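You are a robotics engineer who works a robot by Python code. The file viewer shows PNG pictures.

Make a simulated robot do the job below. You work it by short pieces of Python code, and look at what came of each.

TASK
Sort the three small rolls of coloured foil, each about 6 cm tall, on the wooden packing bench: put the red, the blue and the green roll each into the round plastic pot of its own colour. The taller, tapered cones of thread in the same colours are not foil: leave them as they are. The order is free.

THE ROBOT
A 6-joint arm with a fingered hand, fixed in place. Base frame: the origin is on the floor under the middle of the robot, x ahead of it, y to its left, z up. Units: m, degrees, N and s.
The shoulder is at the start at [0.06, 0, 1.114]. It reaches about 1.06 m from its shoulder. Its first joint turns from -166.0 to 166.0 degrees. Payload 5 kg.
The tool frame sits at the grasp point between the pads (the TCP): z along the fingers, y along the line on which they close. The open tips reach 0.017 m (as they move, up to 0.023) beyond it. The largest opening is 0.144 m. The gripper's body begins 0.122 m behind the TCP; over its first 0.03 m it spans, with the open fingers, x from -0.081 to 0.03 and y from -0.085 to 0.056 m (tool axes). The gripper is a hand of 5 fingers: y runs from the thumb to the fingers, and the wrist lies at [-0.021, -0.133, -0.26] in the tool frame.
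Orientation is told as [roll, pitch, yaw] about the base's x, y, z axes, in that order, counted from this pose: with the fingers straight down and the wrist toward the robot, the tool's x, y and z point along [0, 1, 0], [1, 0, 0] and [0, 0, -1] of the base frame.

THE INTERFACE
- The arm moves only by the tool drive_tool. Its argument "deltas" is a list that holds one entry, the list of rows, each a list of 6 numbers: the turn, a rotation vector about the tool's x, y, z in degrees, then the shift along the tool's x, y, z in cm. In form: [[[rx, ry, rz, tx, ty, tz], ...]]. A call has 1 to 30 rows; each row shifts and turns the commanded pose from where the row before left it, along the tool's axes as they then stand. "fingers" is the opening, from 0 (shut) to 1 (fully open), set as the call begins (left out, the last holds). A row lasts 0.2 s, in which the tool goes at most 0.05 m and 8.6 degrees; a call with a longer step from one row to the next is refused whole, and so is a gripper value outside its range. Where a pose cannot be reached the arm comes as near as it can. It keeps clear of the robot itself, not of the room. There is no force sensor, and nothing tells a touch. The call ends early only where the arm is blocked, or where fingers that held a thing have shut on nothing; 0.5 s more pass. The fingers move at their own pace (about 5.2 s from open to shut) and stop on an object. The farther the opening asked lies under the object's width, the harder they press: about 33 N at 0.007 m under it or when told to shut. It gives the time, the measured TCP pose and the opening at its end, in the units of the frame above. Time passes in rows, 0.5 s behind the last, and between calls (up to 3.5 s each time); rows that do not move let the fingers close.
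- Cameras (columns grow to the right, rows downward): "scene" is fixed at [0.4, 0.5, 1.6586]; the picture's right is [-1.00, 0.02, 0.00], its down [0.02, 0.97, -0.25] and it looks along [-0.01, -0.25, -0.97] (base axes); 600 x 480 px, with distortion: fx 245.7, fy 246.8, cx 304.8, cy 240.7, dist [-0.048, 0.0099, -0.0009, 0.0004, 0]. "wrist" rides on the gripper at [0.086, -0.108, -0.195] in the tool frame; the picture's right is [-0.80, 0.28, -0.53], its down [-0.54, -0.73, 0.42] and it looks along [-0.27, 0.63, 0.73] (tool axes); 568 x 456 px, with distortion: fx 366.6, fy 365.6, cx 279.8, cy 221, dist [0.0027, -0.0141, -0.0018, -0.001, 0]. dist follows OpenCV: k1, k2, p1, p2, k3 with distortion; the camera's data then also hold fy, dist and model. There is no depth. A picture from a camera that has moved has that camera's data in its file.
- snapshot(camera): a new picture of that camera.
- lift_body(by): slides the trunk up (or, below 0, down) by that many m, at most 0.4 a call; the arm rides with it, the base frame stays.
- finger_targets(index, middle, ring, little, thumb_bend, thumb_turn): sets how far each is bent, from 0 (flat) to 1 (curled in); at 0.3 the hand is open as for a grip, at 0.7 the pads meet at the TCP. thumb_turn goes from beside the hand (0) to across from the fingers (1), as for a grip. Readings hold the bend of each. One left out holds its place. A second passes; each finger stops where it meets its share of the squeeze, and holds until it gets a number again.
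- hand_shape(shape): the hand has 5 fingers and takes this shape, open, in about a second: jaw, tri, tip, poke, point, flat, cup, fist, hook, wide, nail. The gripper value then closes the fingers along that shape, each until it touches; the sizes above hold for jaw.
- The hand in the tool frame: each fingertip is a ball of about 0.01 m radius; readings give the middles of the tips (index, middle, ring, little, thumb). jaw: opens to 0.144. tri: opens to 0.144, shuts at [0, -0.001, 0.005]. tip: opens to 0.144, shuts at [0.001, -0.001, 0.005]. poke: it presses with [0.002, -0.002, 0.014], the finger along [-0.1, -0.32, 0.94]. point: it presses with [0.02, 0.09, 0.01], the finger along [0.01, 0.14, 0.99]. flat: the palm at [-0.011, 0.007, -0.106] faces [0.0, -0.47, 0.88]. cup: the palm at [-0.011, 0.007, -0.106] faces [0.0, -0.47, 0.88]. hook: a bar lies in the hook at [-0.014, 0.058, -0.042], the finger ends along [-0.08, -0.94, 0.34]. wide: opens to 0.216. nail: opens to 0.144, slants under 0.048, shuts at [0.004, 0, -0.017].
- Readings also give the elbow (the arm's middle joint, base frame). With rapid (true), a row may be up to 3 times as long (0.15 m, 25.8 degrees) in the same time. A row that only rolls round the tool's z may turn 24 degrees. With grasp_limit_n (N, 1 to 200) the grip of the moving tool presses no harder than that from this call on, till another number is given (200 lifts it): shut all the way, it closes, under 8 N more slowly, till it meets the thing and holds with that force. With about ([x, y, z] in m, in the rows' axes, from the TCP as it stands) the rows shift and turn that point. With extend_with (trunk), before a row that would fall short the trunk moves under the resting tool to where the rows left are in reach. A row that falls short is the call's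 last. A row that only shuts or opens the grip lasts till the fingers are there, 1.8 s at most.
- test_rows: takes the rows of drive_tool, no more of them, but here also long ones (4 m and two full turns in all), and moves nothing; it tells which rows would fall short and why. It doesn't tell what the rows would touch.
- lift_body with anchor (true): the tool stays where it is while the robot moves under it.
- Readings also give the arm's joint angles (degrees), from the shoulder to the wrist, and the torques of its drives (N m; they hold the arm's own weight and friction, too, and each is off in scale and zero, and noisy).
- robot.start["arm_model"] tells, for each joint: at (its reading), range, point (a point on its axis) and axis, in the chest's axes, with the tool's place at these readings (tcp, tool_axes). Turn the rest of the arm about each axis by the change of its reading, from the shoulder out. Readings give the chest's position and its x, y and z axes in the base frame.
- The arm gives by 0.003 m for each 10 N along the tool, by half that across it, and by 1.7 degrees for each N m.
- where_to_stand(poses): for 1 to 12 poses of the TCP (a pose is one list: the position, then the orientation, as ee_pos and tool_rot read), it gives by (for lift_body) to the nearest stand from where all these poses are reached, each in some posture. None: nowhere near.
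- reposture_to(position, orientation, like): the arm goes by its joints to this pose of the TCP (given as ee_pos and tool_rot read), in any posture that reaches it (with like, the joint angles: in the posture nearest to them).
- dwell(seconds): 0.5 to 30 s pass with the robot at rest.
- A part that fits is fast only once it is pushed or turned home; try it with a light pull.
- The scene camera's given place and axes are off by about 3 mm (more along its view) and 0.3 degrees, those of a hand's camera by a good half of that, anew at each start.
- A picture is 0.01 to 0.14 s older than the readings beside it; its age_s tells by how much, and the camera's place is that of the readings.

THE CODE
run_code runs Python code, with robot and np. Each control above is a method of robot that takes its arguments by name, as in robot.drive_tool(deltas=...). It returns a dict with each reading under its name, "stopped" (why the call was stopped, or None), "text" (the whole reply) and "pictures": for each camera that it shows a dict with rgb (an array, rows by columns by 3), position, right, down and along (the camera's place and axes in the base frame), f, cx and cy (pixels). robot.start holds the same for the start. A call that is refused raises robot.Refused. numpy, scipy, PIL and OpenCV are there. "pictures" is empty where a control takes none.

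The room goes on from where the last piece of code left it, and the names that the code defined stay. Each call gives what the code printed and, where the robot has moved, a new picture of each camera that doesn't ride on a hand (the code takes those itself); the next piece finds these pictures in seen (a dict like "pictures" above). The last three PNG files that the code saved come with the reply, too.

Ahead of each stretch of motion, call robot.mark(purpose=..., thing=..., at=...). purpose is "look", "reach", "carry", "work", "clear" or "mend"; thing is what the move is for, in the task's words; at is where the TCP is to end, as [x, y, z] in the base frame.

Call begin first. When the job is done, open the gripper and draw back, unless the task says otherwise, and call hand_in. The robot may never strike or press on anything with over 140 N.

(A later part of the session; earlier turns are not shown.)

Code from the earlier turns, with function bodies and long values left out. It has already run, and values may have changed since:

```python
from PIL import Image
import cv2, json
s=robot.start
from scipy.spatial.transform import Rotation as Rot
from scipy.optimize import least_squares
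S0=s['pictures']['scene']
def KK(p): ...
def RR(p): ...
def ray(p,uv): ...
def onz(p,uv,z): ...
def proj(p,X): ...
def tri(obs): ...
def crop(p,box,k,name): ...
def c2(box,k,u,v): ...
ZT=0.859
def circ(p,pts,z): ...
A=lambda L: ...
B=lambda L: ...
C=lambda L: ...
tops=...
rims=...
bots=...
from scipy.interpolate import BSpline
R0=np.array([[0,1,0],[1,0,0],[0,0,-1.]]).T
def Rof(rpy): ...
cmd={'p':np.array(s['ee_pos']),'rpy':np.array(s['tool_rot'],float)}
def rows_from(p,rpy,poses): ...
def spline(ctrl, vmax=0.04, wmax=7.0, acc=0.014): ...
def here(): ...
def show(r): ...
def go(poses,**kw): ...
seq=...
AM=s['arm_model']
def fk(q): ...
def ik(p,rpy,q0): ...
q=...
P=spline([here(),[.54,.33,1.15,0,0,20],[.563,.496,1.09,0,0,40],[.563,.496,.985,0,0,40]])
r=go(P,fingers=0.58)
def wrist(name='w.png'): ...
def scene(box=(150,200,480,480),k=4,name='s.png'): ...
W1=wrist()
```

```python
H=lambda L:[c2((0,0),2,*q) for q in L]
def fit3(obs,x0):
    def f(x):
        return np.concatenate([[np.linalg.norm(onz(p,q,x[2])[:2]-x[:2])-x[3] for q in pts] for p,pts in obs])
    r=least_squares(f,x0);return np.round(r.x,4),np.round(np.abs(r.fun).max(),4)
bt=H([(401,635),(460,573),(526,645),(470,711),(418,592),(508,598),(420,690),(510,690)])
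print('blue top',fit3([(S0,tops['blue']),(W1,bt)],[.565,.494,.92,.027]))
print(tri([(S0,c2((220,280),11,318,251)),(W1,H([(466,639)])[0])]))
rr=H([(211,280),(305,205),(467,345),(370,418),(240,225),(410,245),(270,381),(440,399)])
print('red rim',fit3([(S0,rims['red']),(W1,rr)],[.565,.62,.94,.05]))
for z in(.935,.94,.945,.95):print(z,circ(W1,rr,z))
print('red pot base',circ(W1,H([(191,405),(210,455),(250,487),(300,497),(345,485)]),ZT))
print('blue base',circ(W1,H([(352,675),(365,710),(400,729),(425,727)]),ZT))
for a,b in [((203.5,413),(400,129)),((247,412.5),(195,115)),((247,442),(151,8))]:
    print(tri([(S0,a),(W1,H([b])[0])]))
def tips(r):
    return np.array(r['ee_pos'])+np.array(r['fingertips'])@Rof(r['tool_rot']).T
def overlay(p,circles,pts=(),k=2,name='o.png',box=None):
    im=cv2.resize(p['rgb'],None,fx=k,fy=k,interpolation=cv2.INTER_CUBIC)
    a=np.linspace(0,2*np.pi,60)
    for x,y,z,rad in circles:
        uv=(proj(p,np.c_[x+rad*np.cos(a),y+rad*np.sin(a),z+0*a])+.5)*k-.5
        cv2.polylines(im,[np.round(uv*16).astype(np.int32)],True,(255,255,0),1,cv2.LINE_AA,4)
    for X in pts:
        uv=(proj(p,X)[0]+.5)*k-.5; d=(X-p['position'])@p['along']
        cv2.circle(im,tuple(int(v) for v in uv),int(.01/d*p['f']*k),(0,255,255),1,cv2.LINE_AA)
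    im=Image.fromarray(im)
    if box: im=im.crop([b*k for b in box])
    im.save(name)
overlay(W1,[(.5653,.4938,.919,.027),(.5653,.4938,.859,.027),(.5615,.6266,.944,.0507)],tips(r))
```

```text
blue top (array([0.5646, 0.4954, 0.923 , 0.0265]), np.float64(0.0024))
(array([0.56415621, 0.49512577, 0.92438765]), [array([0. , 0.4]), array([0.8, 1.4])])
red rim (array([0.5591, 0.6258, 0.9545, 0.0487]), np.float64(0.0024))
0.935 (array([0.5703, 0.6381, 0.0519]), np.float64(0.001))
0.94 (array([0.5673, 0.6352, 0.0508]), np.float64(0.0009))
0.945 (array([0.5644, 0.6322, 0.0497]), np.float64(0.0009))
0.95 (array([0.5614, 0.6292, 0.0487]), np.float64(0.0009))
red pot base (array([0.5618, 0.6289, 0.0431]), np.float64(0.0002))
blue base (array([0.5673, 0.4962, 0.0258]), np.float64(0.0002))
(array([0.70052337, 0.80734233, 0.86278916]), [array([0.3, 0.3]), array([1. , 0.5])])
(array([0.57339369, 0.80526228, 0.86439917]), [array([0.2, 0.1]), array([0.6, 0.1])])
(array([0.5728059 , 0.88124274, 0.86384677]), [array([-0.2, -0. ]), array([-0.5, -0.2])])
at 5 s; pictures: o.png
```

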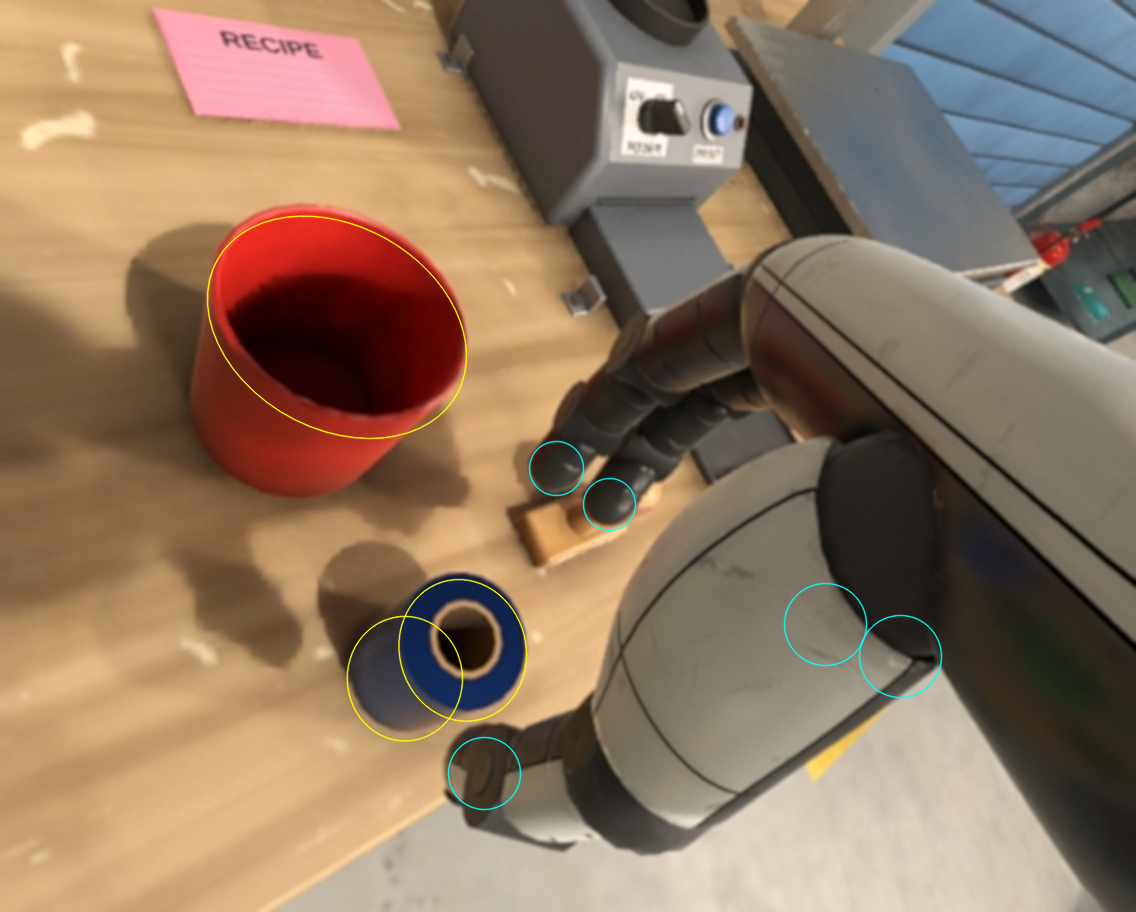

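```python
for z in(.919,.922,.925):print(z,circ(W1,bt,z))
cmd['p']=cmd['p']+0.7*(np.array(r['ee_pos'])-cmd['p'])
robot.mark(purpose='reach',thing='blue roll of foil',at=[0.5648,0.4958,0.917])
P=spline([here(),[.5648,.4958,.96,0,0,40],[.5648,.4958,.917,0,0,40]],vmax=.025,acc=.01)
r=go(P)
W2=wrist()
```

```text
0.919 (array([0.5669, 0.4963, 0.0265]), np.float64(0.0003))
0.922 (array([0.5652, 0.4962, 0.0262]), np.float64(0.0003))
0.925 (array([0.5636, 0.4962, 0.0259]), np.float64(0.0003))
{'stopped': None, 't': 6.4, 'ee_pos': [0.5643, 0.498, 0.9168], 'tool_rot': [0.2, 0.1, 39.9], 'width': 0.0853, 'bend': [0.46, 0.47, 0.95, 0.96, 0.46, 1.0], 'fingertips': [[0.0123, 0.0544, 0.0061], [-0.0118, 0.0518, 0.0062], [-0.0357, -0.0099, -0.0789], [-0.0524, -0.012, -0.0868], [0.0002, -0.0532, 0.0043]], 'joint angles': [-43.5, 31.7, 0.0, 95.2, -11.5, 18.6, 4.9], 'joint torques': [-0.25, -38.91, 0.8, -10.43, 0.02, -2.2, -0.08], 'elbow': [0.2193, 0.1482, 1.3956], 'chest position': [0.0012, 0.0028, 1.1128]}
at 6 s; pictures: scene, w.png
```

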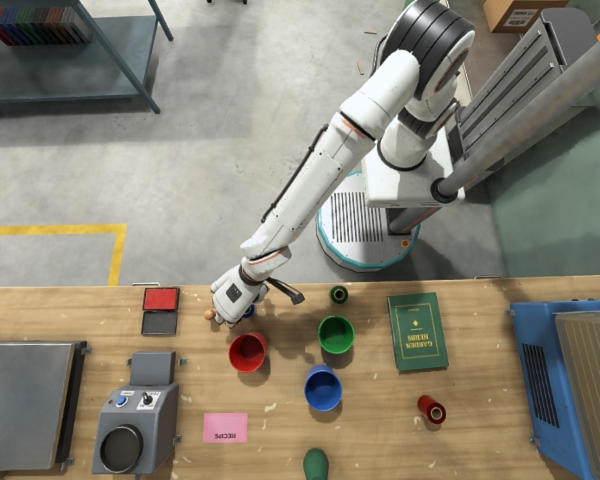

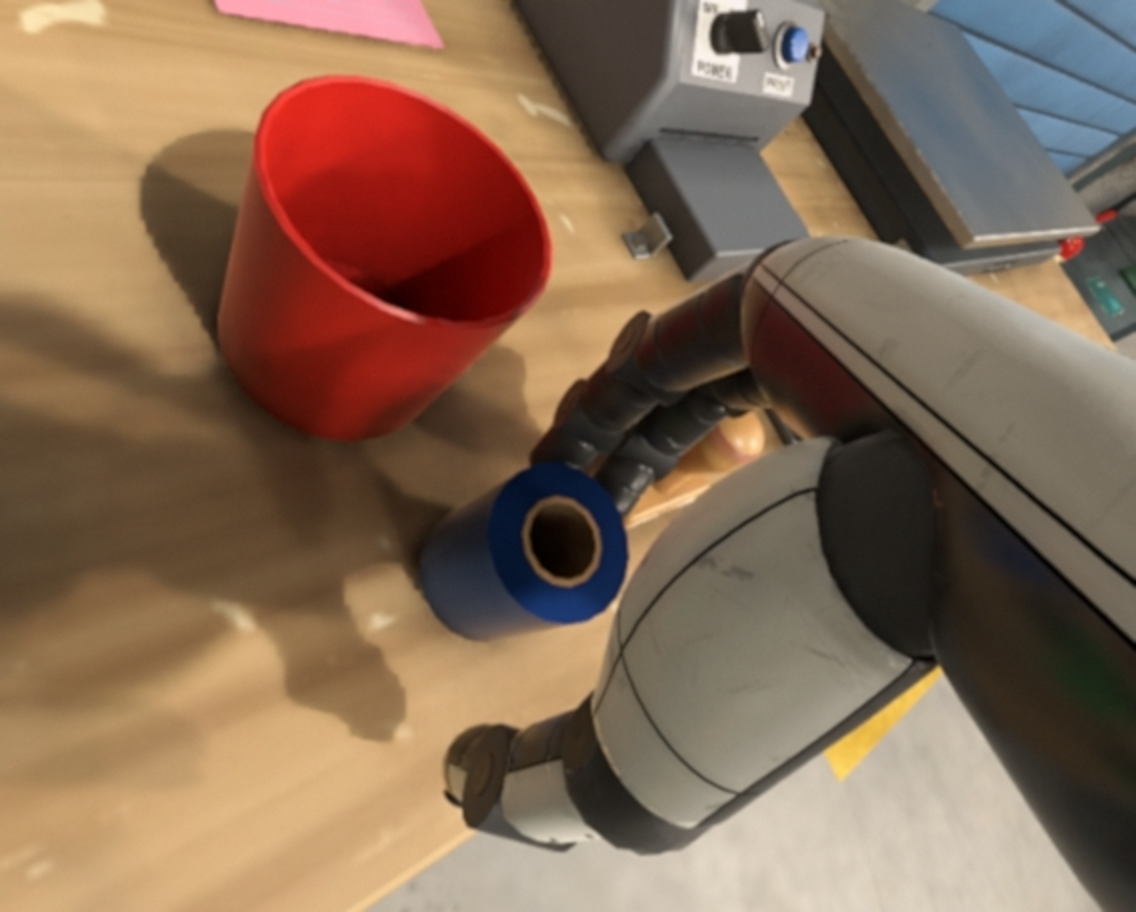

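```python
bt2=H([(489,530),(550,463),(628,550),(570,624),(508,482),(603,486),(516,597),(612,602)])
print(fit3([(W1,bt),(W2,bt2)],[.565,.494,.92,.027]))
X,e=tri([(W1,H([(466,639)])[0]),(W2,H([(562,541)])[0])]);print(X,e,Rof(r['tool_rot']).T@(X-r['ee_pos']))
rr2=H([(254,150),(335,75),(552,258),(460,325),(285,91),(470,120),(320,268),(525,310)])
print(fit3([(W1,rr),(W2,rr2)],[.565,.62,.94,.05]))
for z in(.919,.922,.925):print(z,circ(W2,bt2,z))
for z in(.945,.95,.955):print(z,circ(W2,rr2,z))
print(tri([(W1,H([(400,129)])[0]),(W2,H([(444,47)])[0])]))
for z in (.859,.862):print(circ(W2,H([(218,325),(240,385),(290,426),(345,440),(395,430)]),z),circ(W2,H([(420,570),(440,620),(485,640)]),z))
```

```text
(array([0.5288, 0.5005, 0.9863, 0.0195]), np.float64(0.0079))
[0.52709843 0.50046736 0.98830628] [array([-6.9, -6.9]), array([9.3, 9. ])] [ 0.02600509 -0.02708182 -0.07136878]
(array([0.559 , 0.6261, 0.9545, 0.048 ]), np.float64(0.0014))
0.919 (array([0.5802, 0.5132, 0.028 ]), np.float64(0.0018))
0.922 (array([0.5778, 0.5129, 0.0276]), np.float64(0.0018))
0.925 (array([0.5754, 0.5125, 0.0272]), np.float64(0.0018))
0.945 (array([0.5673, 0.6336, 0.0512]), np.float64(0.0008))
0.95 (array([0.5631, 0.6294, 0.0497]), np.float64(0.0008))
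0.955 (array([0.5589, 0.6253, 0.0481]), np.float64(0.0008))
(array([0.6938534 , 0.80079987, 0.86971556]), [array([0.4, 0.2]), array([-0.5, -0.3])])
(array([0.563 , 0.6291, 0.0437]), np.float64(0.0001)) (array([0.5811, 0.518 , 0.0251]), np.float64(0.0))
(array([0.5614, 0.6275, 0.0432]), np.float64(0.0001)) (array([0.5793, 0.5177, 0.0248]), np.float64(0.0))
at 6 s; pictures: none, as the robot has not moved
```

```python
W3=wrist();S3=scene((190,260,330,390),8)
overlay(W3,[(.5652,.4962,.922,.0262),(.5652,.4962,.862,.0262),(.5603,.6266,.953,.0487)],tips(r),k=5,box=(170,170,400,430))
```

```text
at 6 s; pictures: w.png, s.png, o.png
```

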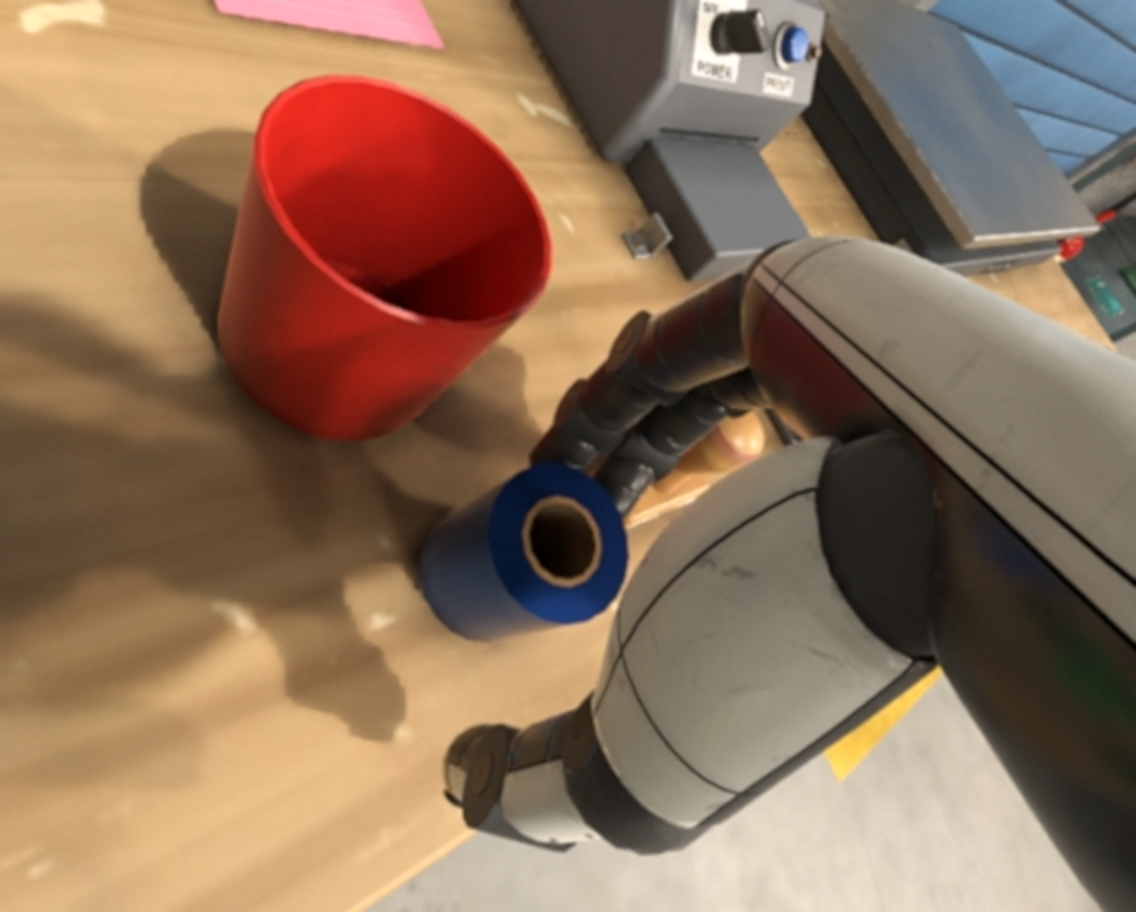

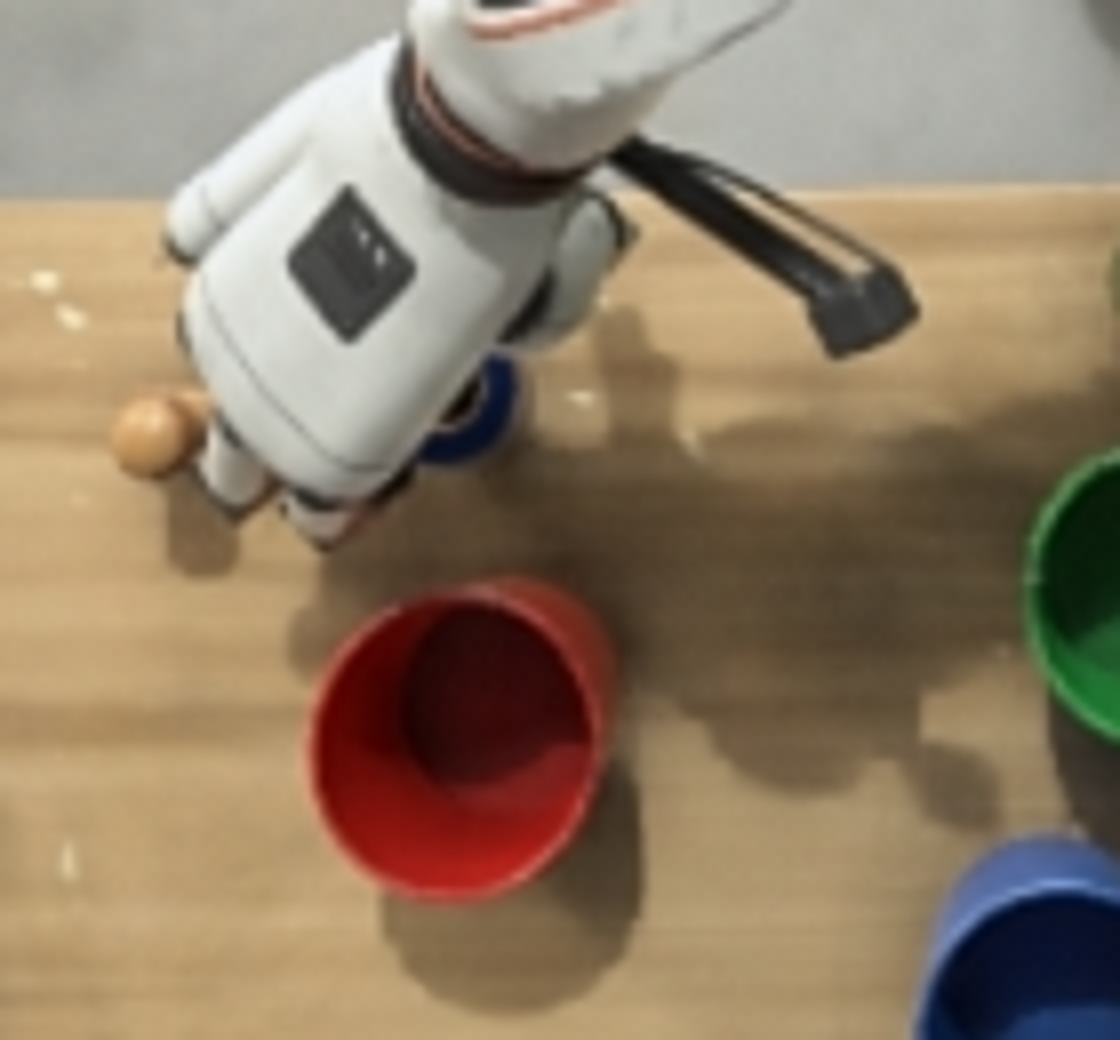

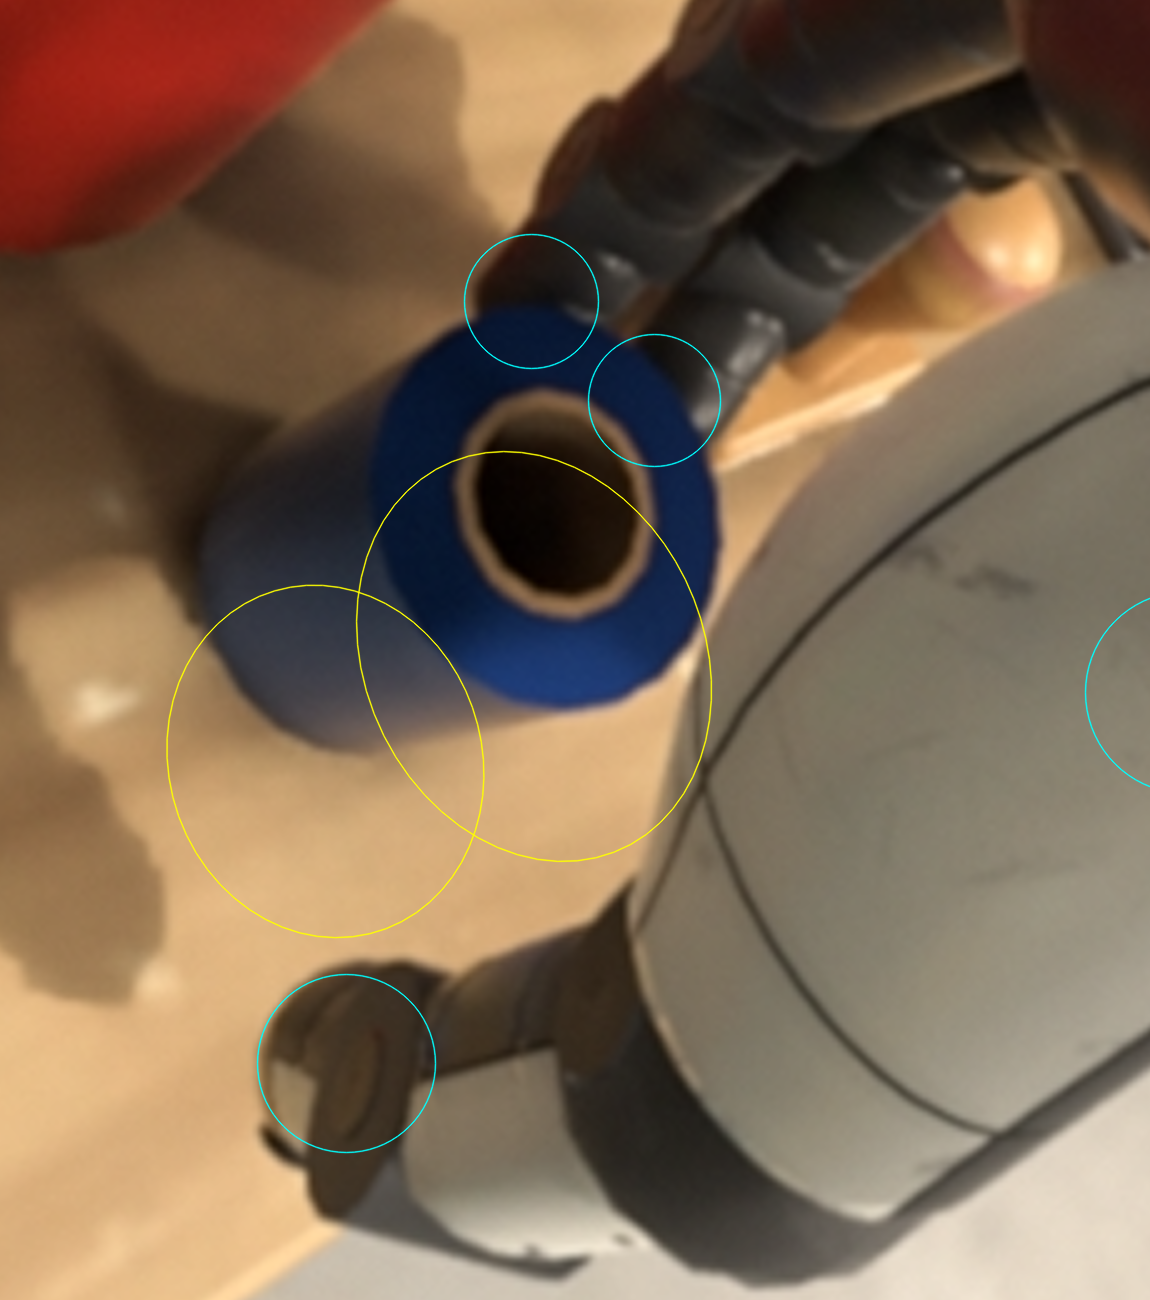

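```python
O=lambda L:[c2((170,170),5,*q) for q in L]
top3=O([(371,470),(385,395),(440,335),(525,304),(620,335),(690,420),(721,540),(700,635),(640,690),(570,711),(490,690),(420,620),(383,545)])
core3=O([(456,485),(480,415),(543,387),(610,415),(655,520),(630,590),(565,618),(495,585)])
base3=O([(197,565),(215,635),(260,705),(320,745),(365,753),(215,495)])
for z in(.919,.922,.925,.928):print(z,circ(W3,top3,z),circ(W3,core3,z))
print(circ(W3,base3,.862))
st=[c2((190,260),8,*q) for q in[(519,395),(500,440),(445,466),(510,360)]]
print(circ(S3,st,.922))
c,_=circ(W3,top3,.922)
print('in tool',Rof(r['tool_rot']).T@(np.r_[c[:2],.922]-r['ee_pos']))
overlay(W3,[(c[0],c[1],.922,.0262),(c[0],c[1],.862,.0262)],tips(r),k=5,box=(170,170,400,430))
```

```text
0.919 (array([0.5798, 0.5133, 0.0283]), np.float64(0.0016)) (array([0.58  , 0.513 , 0.0162]), np.float64(0.0008))
0.922 (array([0.5774, 0.5129, 0.0278]), np.float64(0.0015)) (array([0.5776, 0.5127, 0.0159]), np.float64(0.0008))
0.925 (array([0.5751, 0.5126, 0.0274]), np.float64(0.0015)) (array([0.5752, 0.5124, 0.0157]), np.float64(0.0008))
0.928 (array([0.5727, 0.5123, 0.0269]), np.float64(0.0015)) (array([0.5729, 0.5121, 0.0154]), np.float64(0.0008))
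(array([0.5822, 0.5187, 0.0274]), np.float64(0.0003))
(array([0.5718, 0.5124, 0.0248]), np.float64(0.0003))
in tool [ 0.00304602  0.01959836 -0.00522361]
at 6 s; pictures: o.png
```

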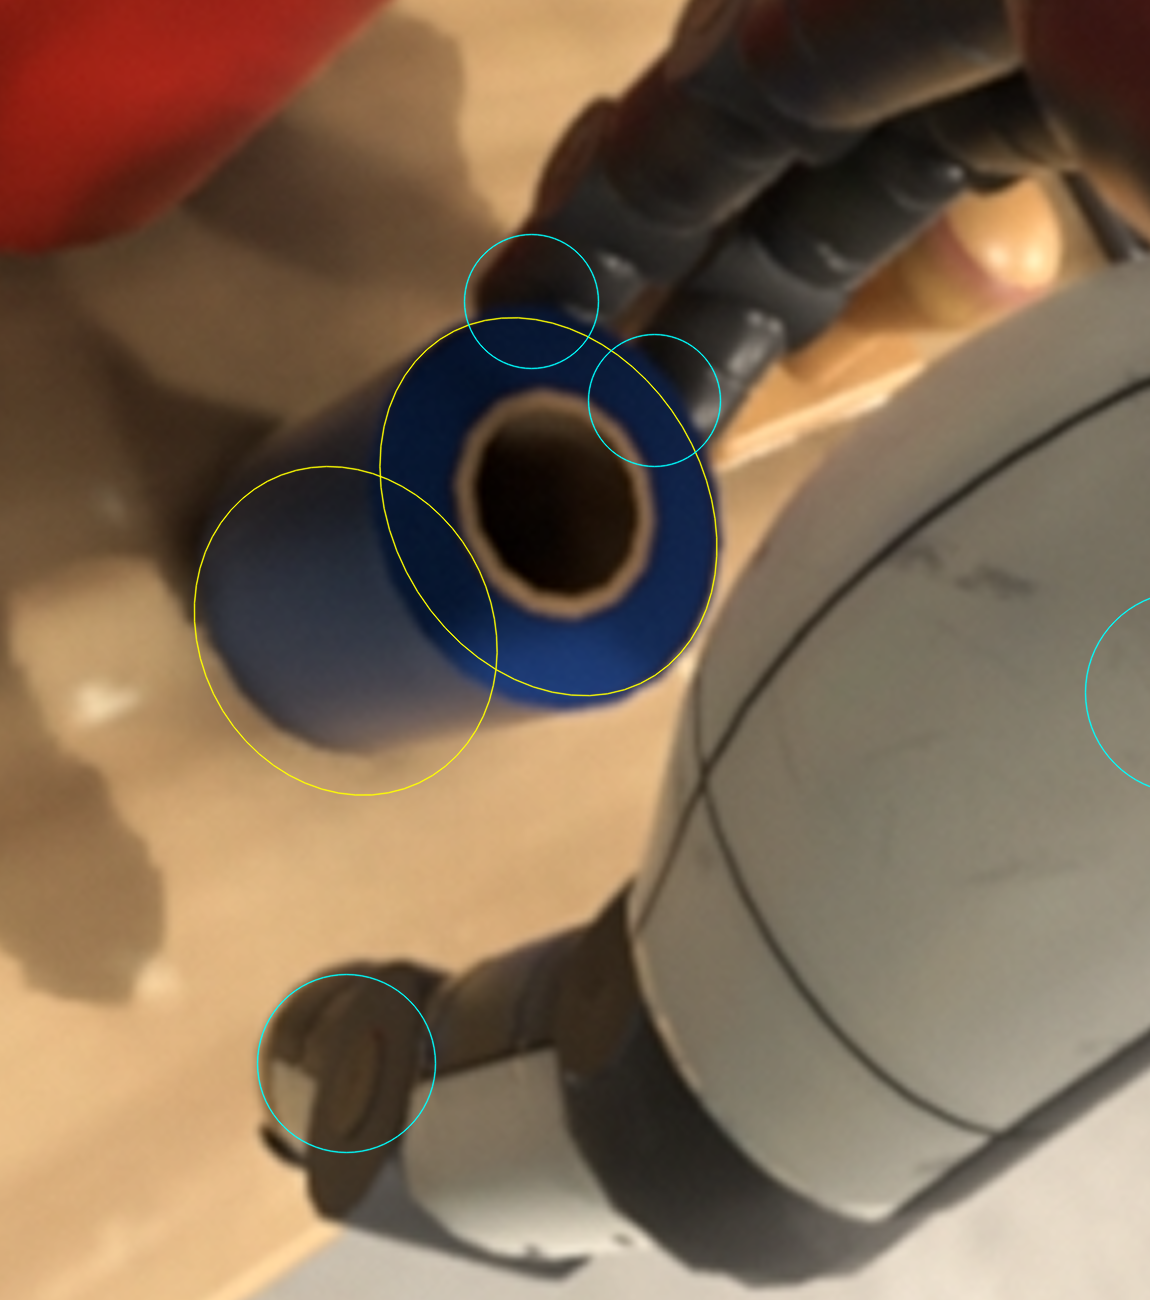

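```python
def ringres(p,pts,c,n,rad):
    out=[]
    for q in pts:
        d=ray(p,q);o=p['position'];X=o+d*((c-o)@n)/(d@n);out.append(np.linalg.norm(X-c)-rad)
    return out
def f(x):
    n=np.array([x[2],x[3],1]);n/=np.linalg.norm(n);t=np.arccos(n[2])
    b=np.array([x[0],x[1],.862+.0262*np.sin(t)]);tp=b+.06*n
    return np.r_[ringres(W3,top3,tp,n,.0262),ringres(W3,base3[:5],b,n,.0262),ringres(S3,st,tp-[0,.002,0],n,.027)]
o=least_squares(f,[.58,.518,-.1,-.1]);print(o.x,np.abs(o.fun).max(),np.degrees(np.arctan(np.hypot(*o.x[2:]))))
print('knob',tri([(S3,c2((190,260),8,150,437)),(W3,O([(1005,245)])[0])]))
```

```text
[ 0.58018519  0.5185529  -0.09695356 -0.10374701] 0.0011590391347649012 8.081856642247756
knob (array([0.67789176, 0.52419096, 0.93141593]), [array([-0. , -0.5]), array([-0.9, -1.3])])
at 6 s; pictures: none, as the robot has not moved
```

```python
robot.mark(purpose='mend',thing='blue roll of foil',at=[0.5805,0.5185,0.916])
P=spline([here(),[.5807,.518,.916,0,0,40]],vmax=.01,acc=.007)
r=go(P,fingers=0.5)
W4=wrist()
overlay(W4,[(.5805,.519,.922,.0262),(.5805,.519,.862,.0262)],tips(r),k=5,box=(170,170,400,430))
```

```text
{'stopped': None, 't': 7.7, 'ee_pos': [0.5787, 0.5173, 0.9172], 'tool_rot': [0.0, 0.4, 39.9], 'width': 0.0719, 'bend': [0.5, 0.5, 0.95, 0.96, 0.5, 1.0], 'fingertips': [[0.0121, 0.046, 0.0063], [-0.0116, 0.0456, 0.0051], [-0.0346, -0.0103, -0.0777], [-0.0524, -0.0114, -0.0878], [0.0001, -0.0477, 0.0041]], 'joint angles': [-43.9, 35.7, 0.0, 88.8, -12.3, 22.0, 4.1], 'joint torques': [0.12, -41.95, 0.69, -11.54, 0.14, -2.81, 0.05], 'elbow': [0.2322, 0.1619, 1.3792], 'chest position': [0.001, 0.0026, 1.1131]}
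at 8 s; pictures: scene, w.png, o.png
```

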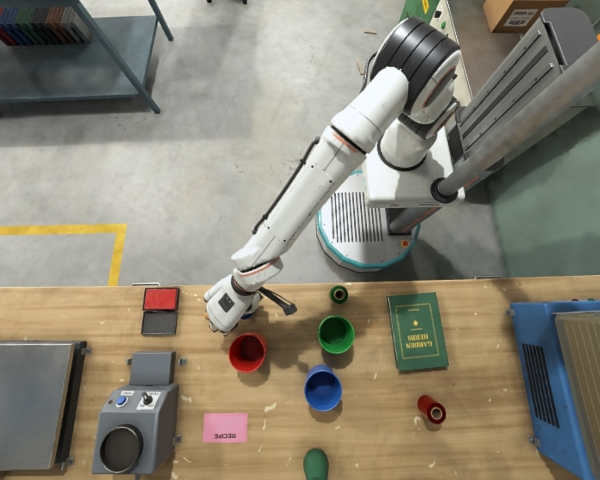

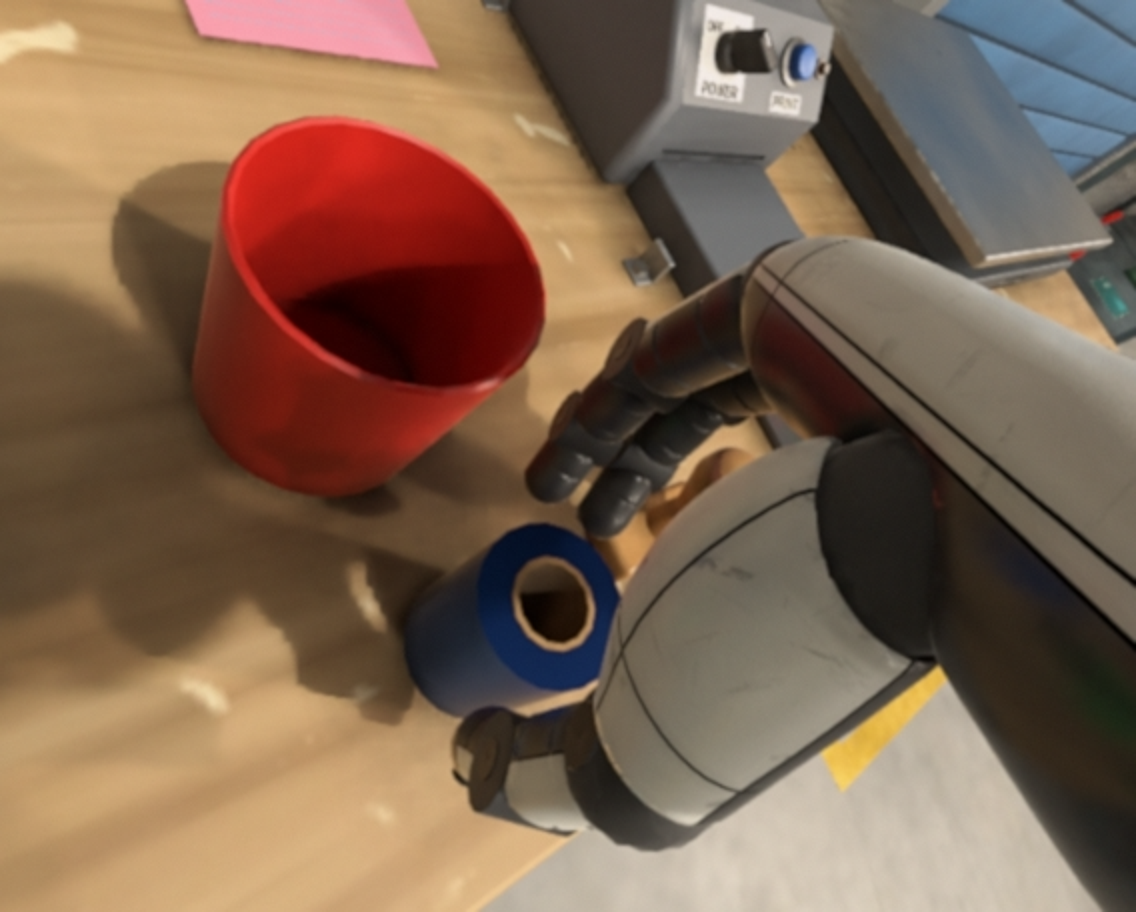

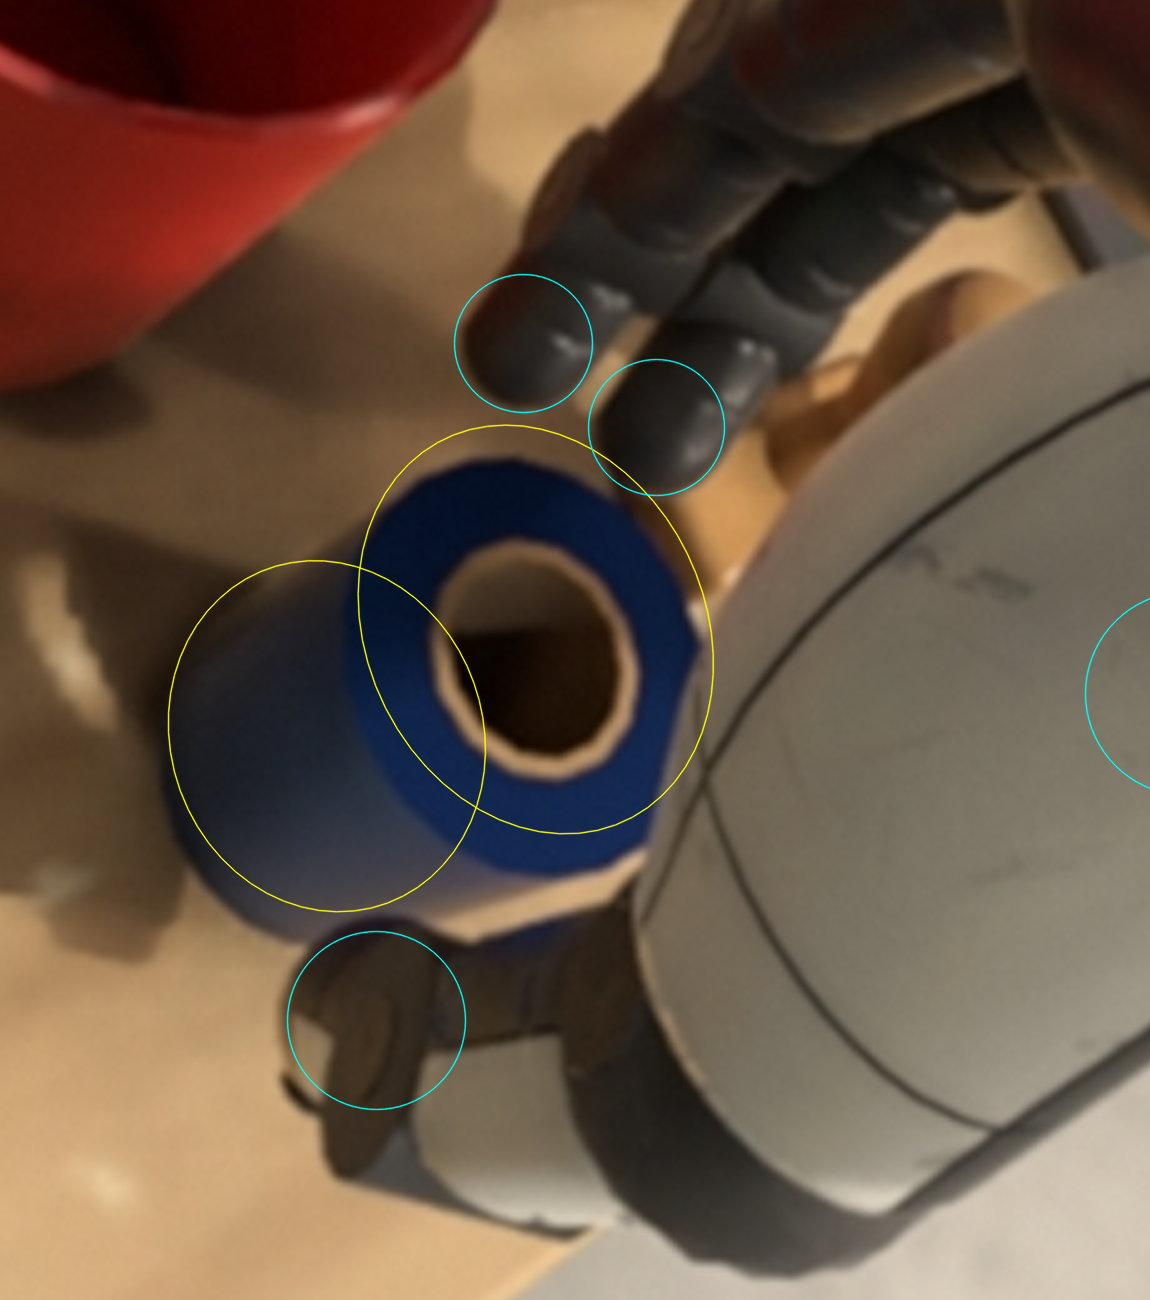

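```python
robot.mark(purpose='reach',thing='blue roll of foil',at=[0.5805,0.518,0.916])
r=robot.drive_tool(deltas=[[[0]*6]],fingers=0,grasp_limit_n=12);show(r)
W5=wrist()
def held_overlay(W,r,extra=(),dz=-.005,**kw):
    R=Rof(r['tool_rot']);c=np.array(r['ee_pos'])+R@[0,0,dz]
    overlay(W,[(*c,.0262),(c[0],c[1],c[2]-.06,.0262),*extra],tips(r),**kw)
held_overlay(W5,r,k=5,box=(170,170,400,430))
```

```text
{'stopped': None, 't': 9.6, 'ee_pos': [0.5789, 0.5171, 0.9171], 'tool_rot': [0.2, 0.2, 39.9], 'width': 0.0466, 'bend': [0.58, 0.58, 0.99, 1.0, 0.56, 1.0], 'fingertips': [[0.0121, 0.0308, 0.0051], [-0.0124, 0.0324, 0.0051], [-0.0349, -0.0099, -0.0862], [-0.0512, -0.0096, -0.0947], [0.0007, -0.0353, 0.0027]], 'joint angles': [-43.8, 35.6, 0.0, 89.0, -12.3, 21.7, 4.3], 'joint torques': [-0.66, -41.56, 0.65, -11.57, 0.03, -2.83, 0.02], 'elbow': [0.234, 0.1673, 1.3797], 'chest position': [0.0011, 0.0026, 1.113]}
at 10 s; pictures: scene, w.png, o.png
```

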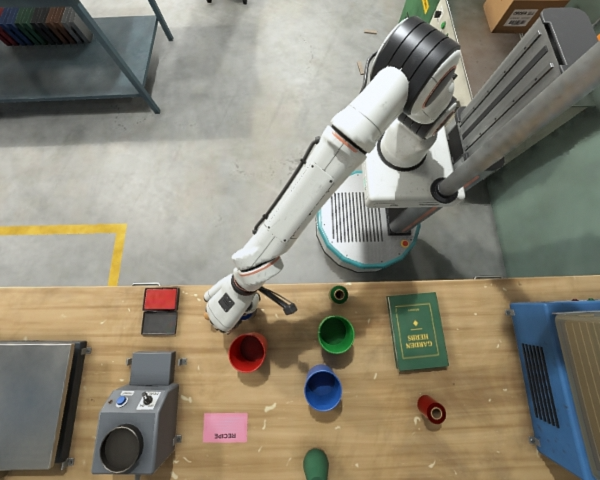

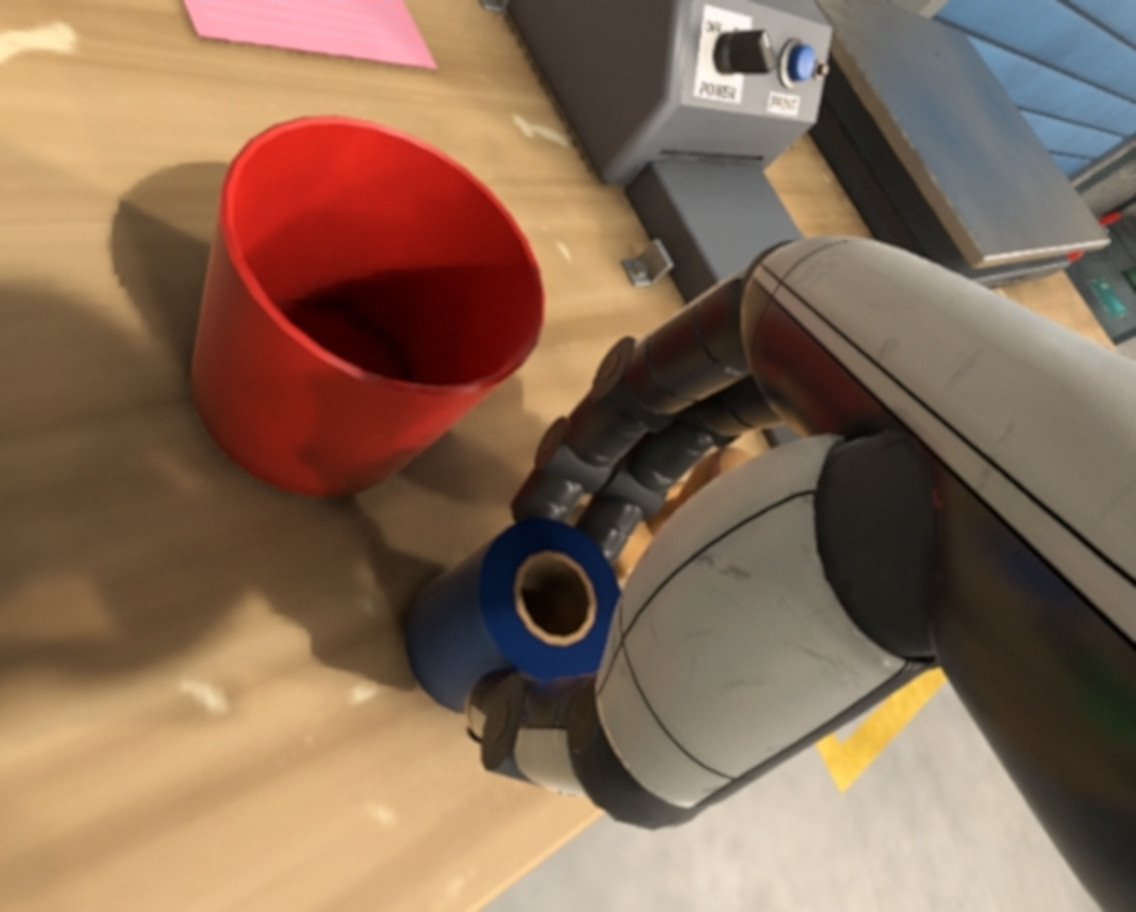

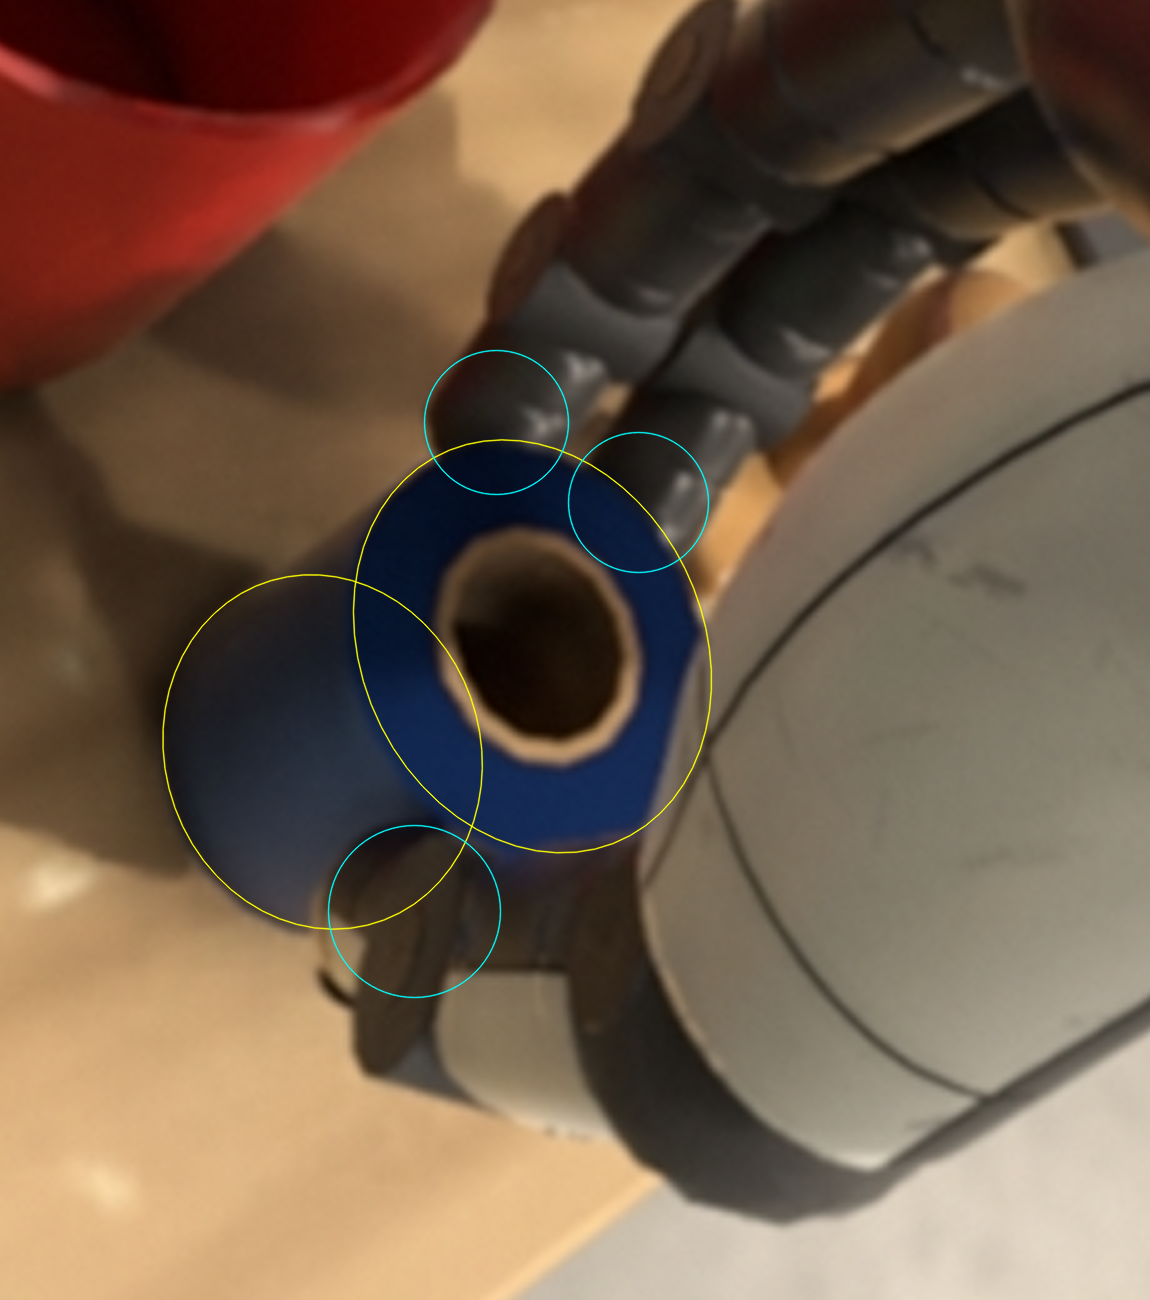

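```python
robot.mark(purpose='carry',thing='blue roll of foil',at=[0.358,0.7225,0.967])
P=spline([here(),[.5807,.518,1.0,0,0,40],[.565,.53,1.075,0,0,41],[.39,.69,1.08,0,0,48],[.358,.7225,1.06,0,0,50],[.358,.7225,1.03,0,0,50]])
print(np.round([p for p,_ in P],3))
r=go(P)
W6=wrist();S6=scene()
held_overlay(W6,r,extra=[(.358,.7225,.953,.0487)])
```

```text
[[0.581 0.518 0.924]
 [0.58  0.518 0.946]
 [0.578 0.52  0.981]
 [0.57  0.527 1.018]
 [0.552 0.542 1.048]
 [0.526 0.566 1.064]
 [0.498 0.591 1.071]
 [0.47  0.617 1.075]
 [0.442 0.643 1.076]
 [0.414 0.669 1.074]
 [0.386 0.695 1.069]
 [0.364 0.716 1.055]
 [0.358 0.722 1.037]
 [0.358 0.722 1.03 ]]
{'stopped': None, 't': 13.6, 'ee_pos': [0.3604, 0.7227, 1.0322], 'tool_rot': [0.1, 0.1, 50.1], 'width': 0.0466, 'bend': [0.58, 0.58, 1.0, 1.0, 0.56, 1.0], 'fingertips': [[0.0121, 0.0308, 0.0051], [-0.0126, 0.0306, 0.0054], [-0.0355, -0.0069, -0.0927], [-0.0532, -0.0073, -0.0992], [0.0007, -0.0353, 0.0027]], 'joint angles': [-69.1, 36.5, 0.0, 70.3, -29.8, 45.4, 17.8], 'joint torques': [0.36, -45.37, 0.67, -13.15, -0.38, -2.9, 0.04], 'elbow': [0.1443, 0.2275, 1.3762], 'chest position': [-0.0008, 0.0026, 1.1139]}
at 14 s; pictures: scene, w.png, s.png, o.png
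```

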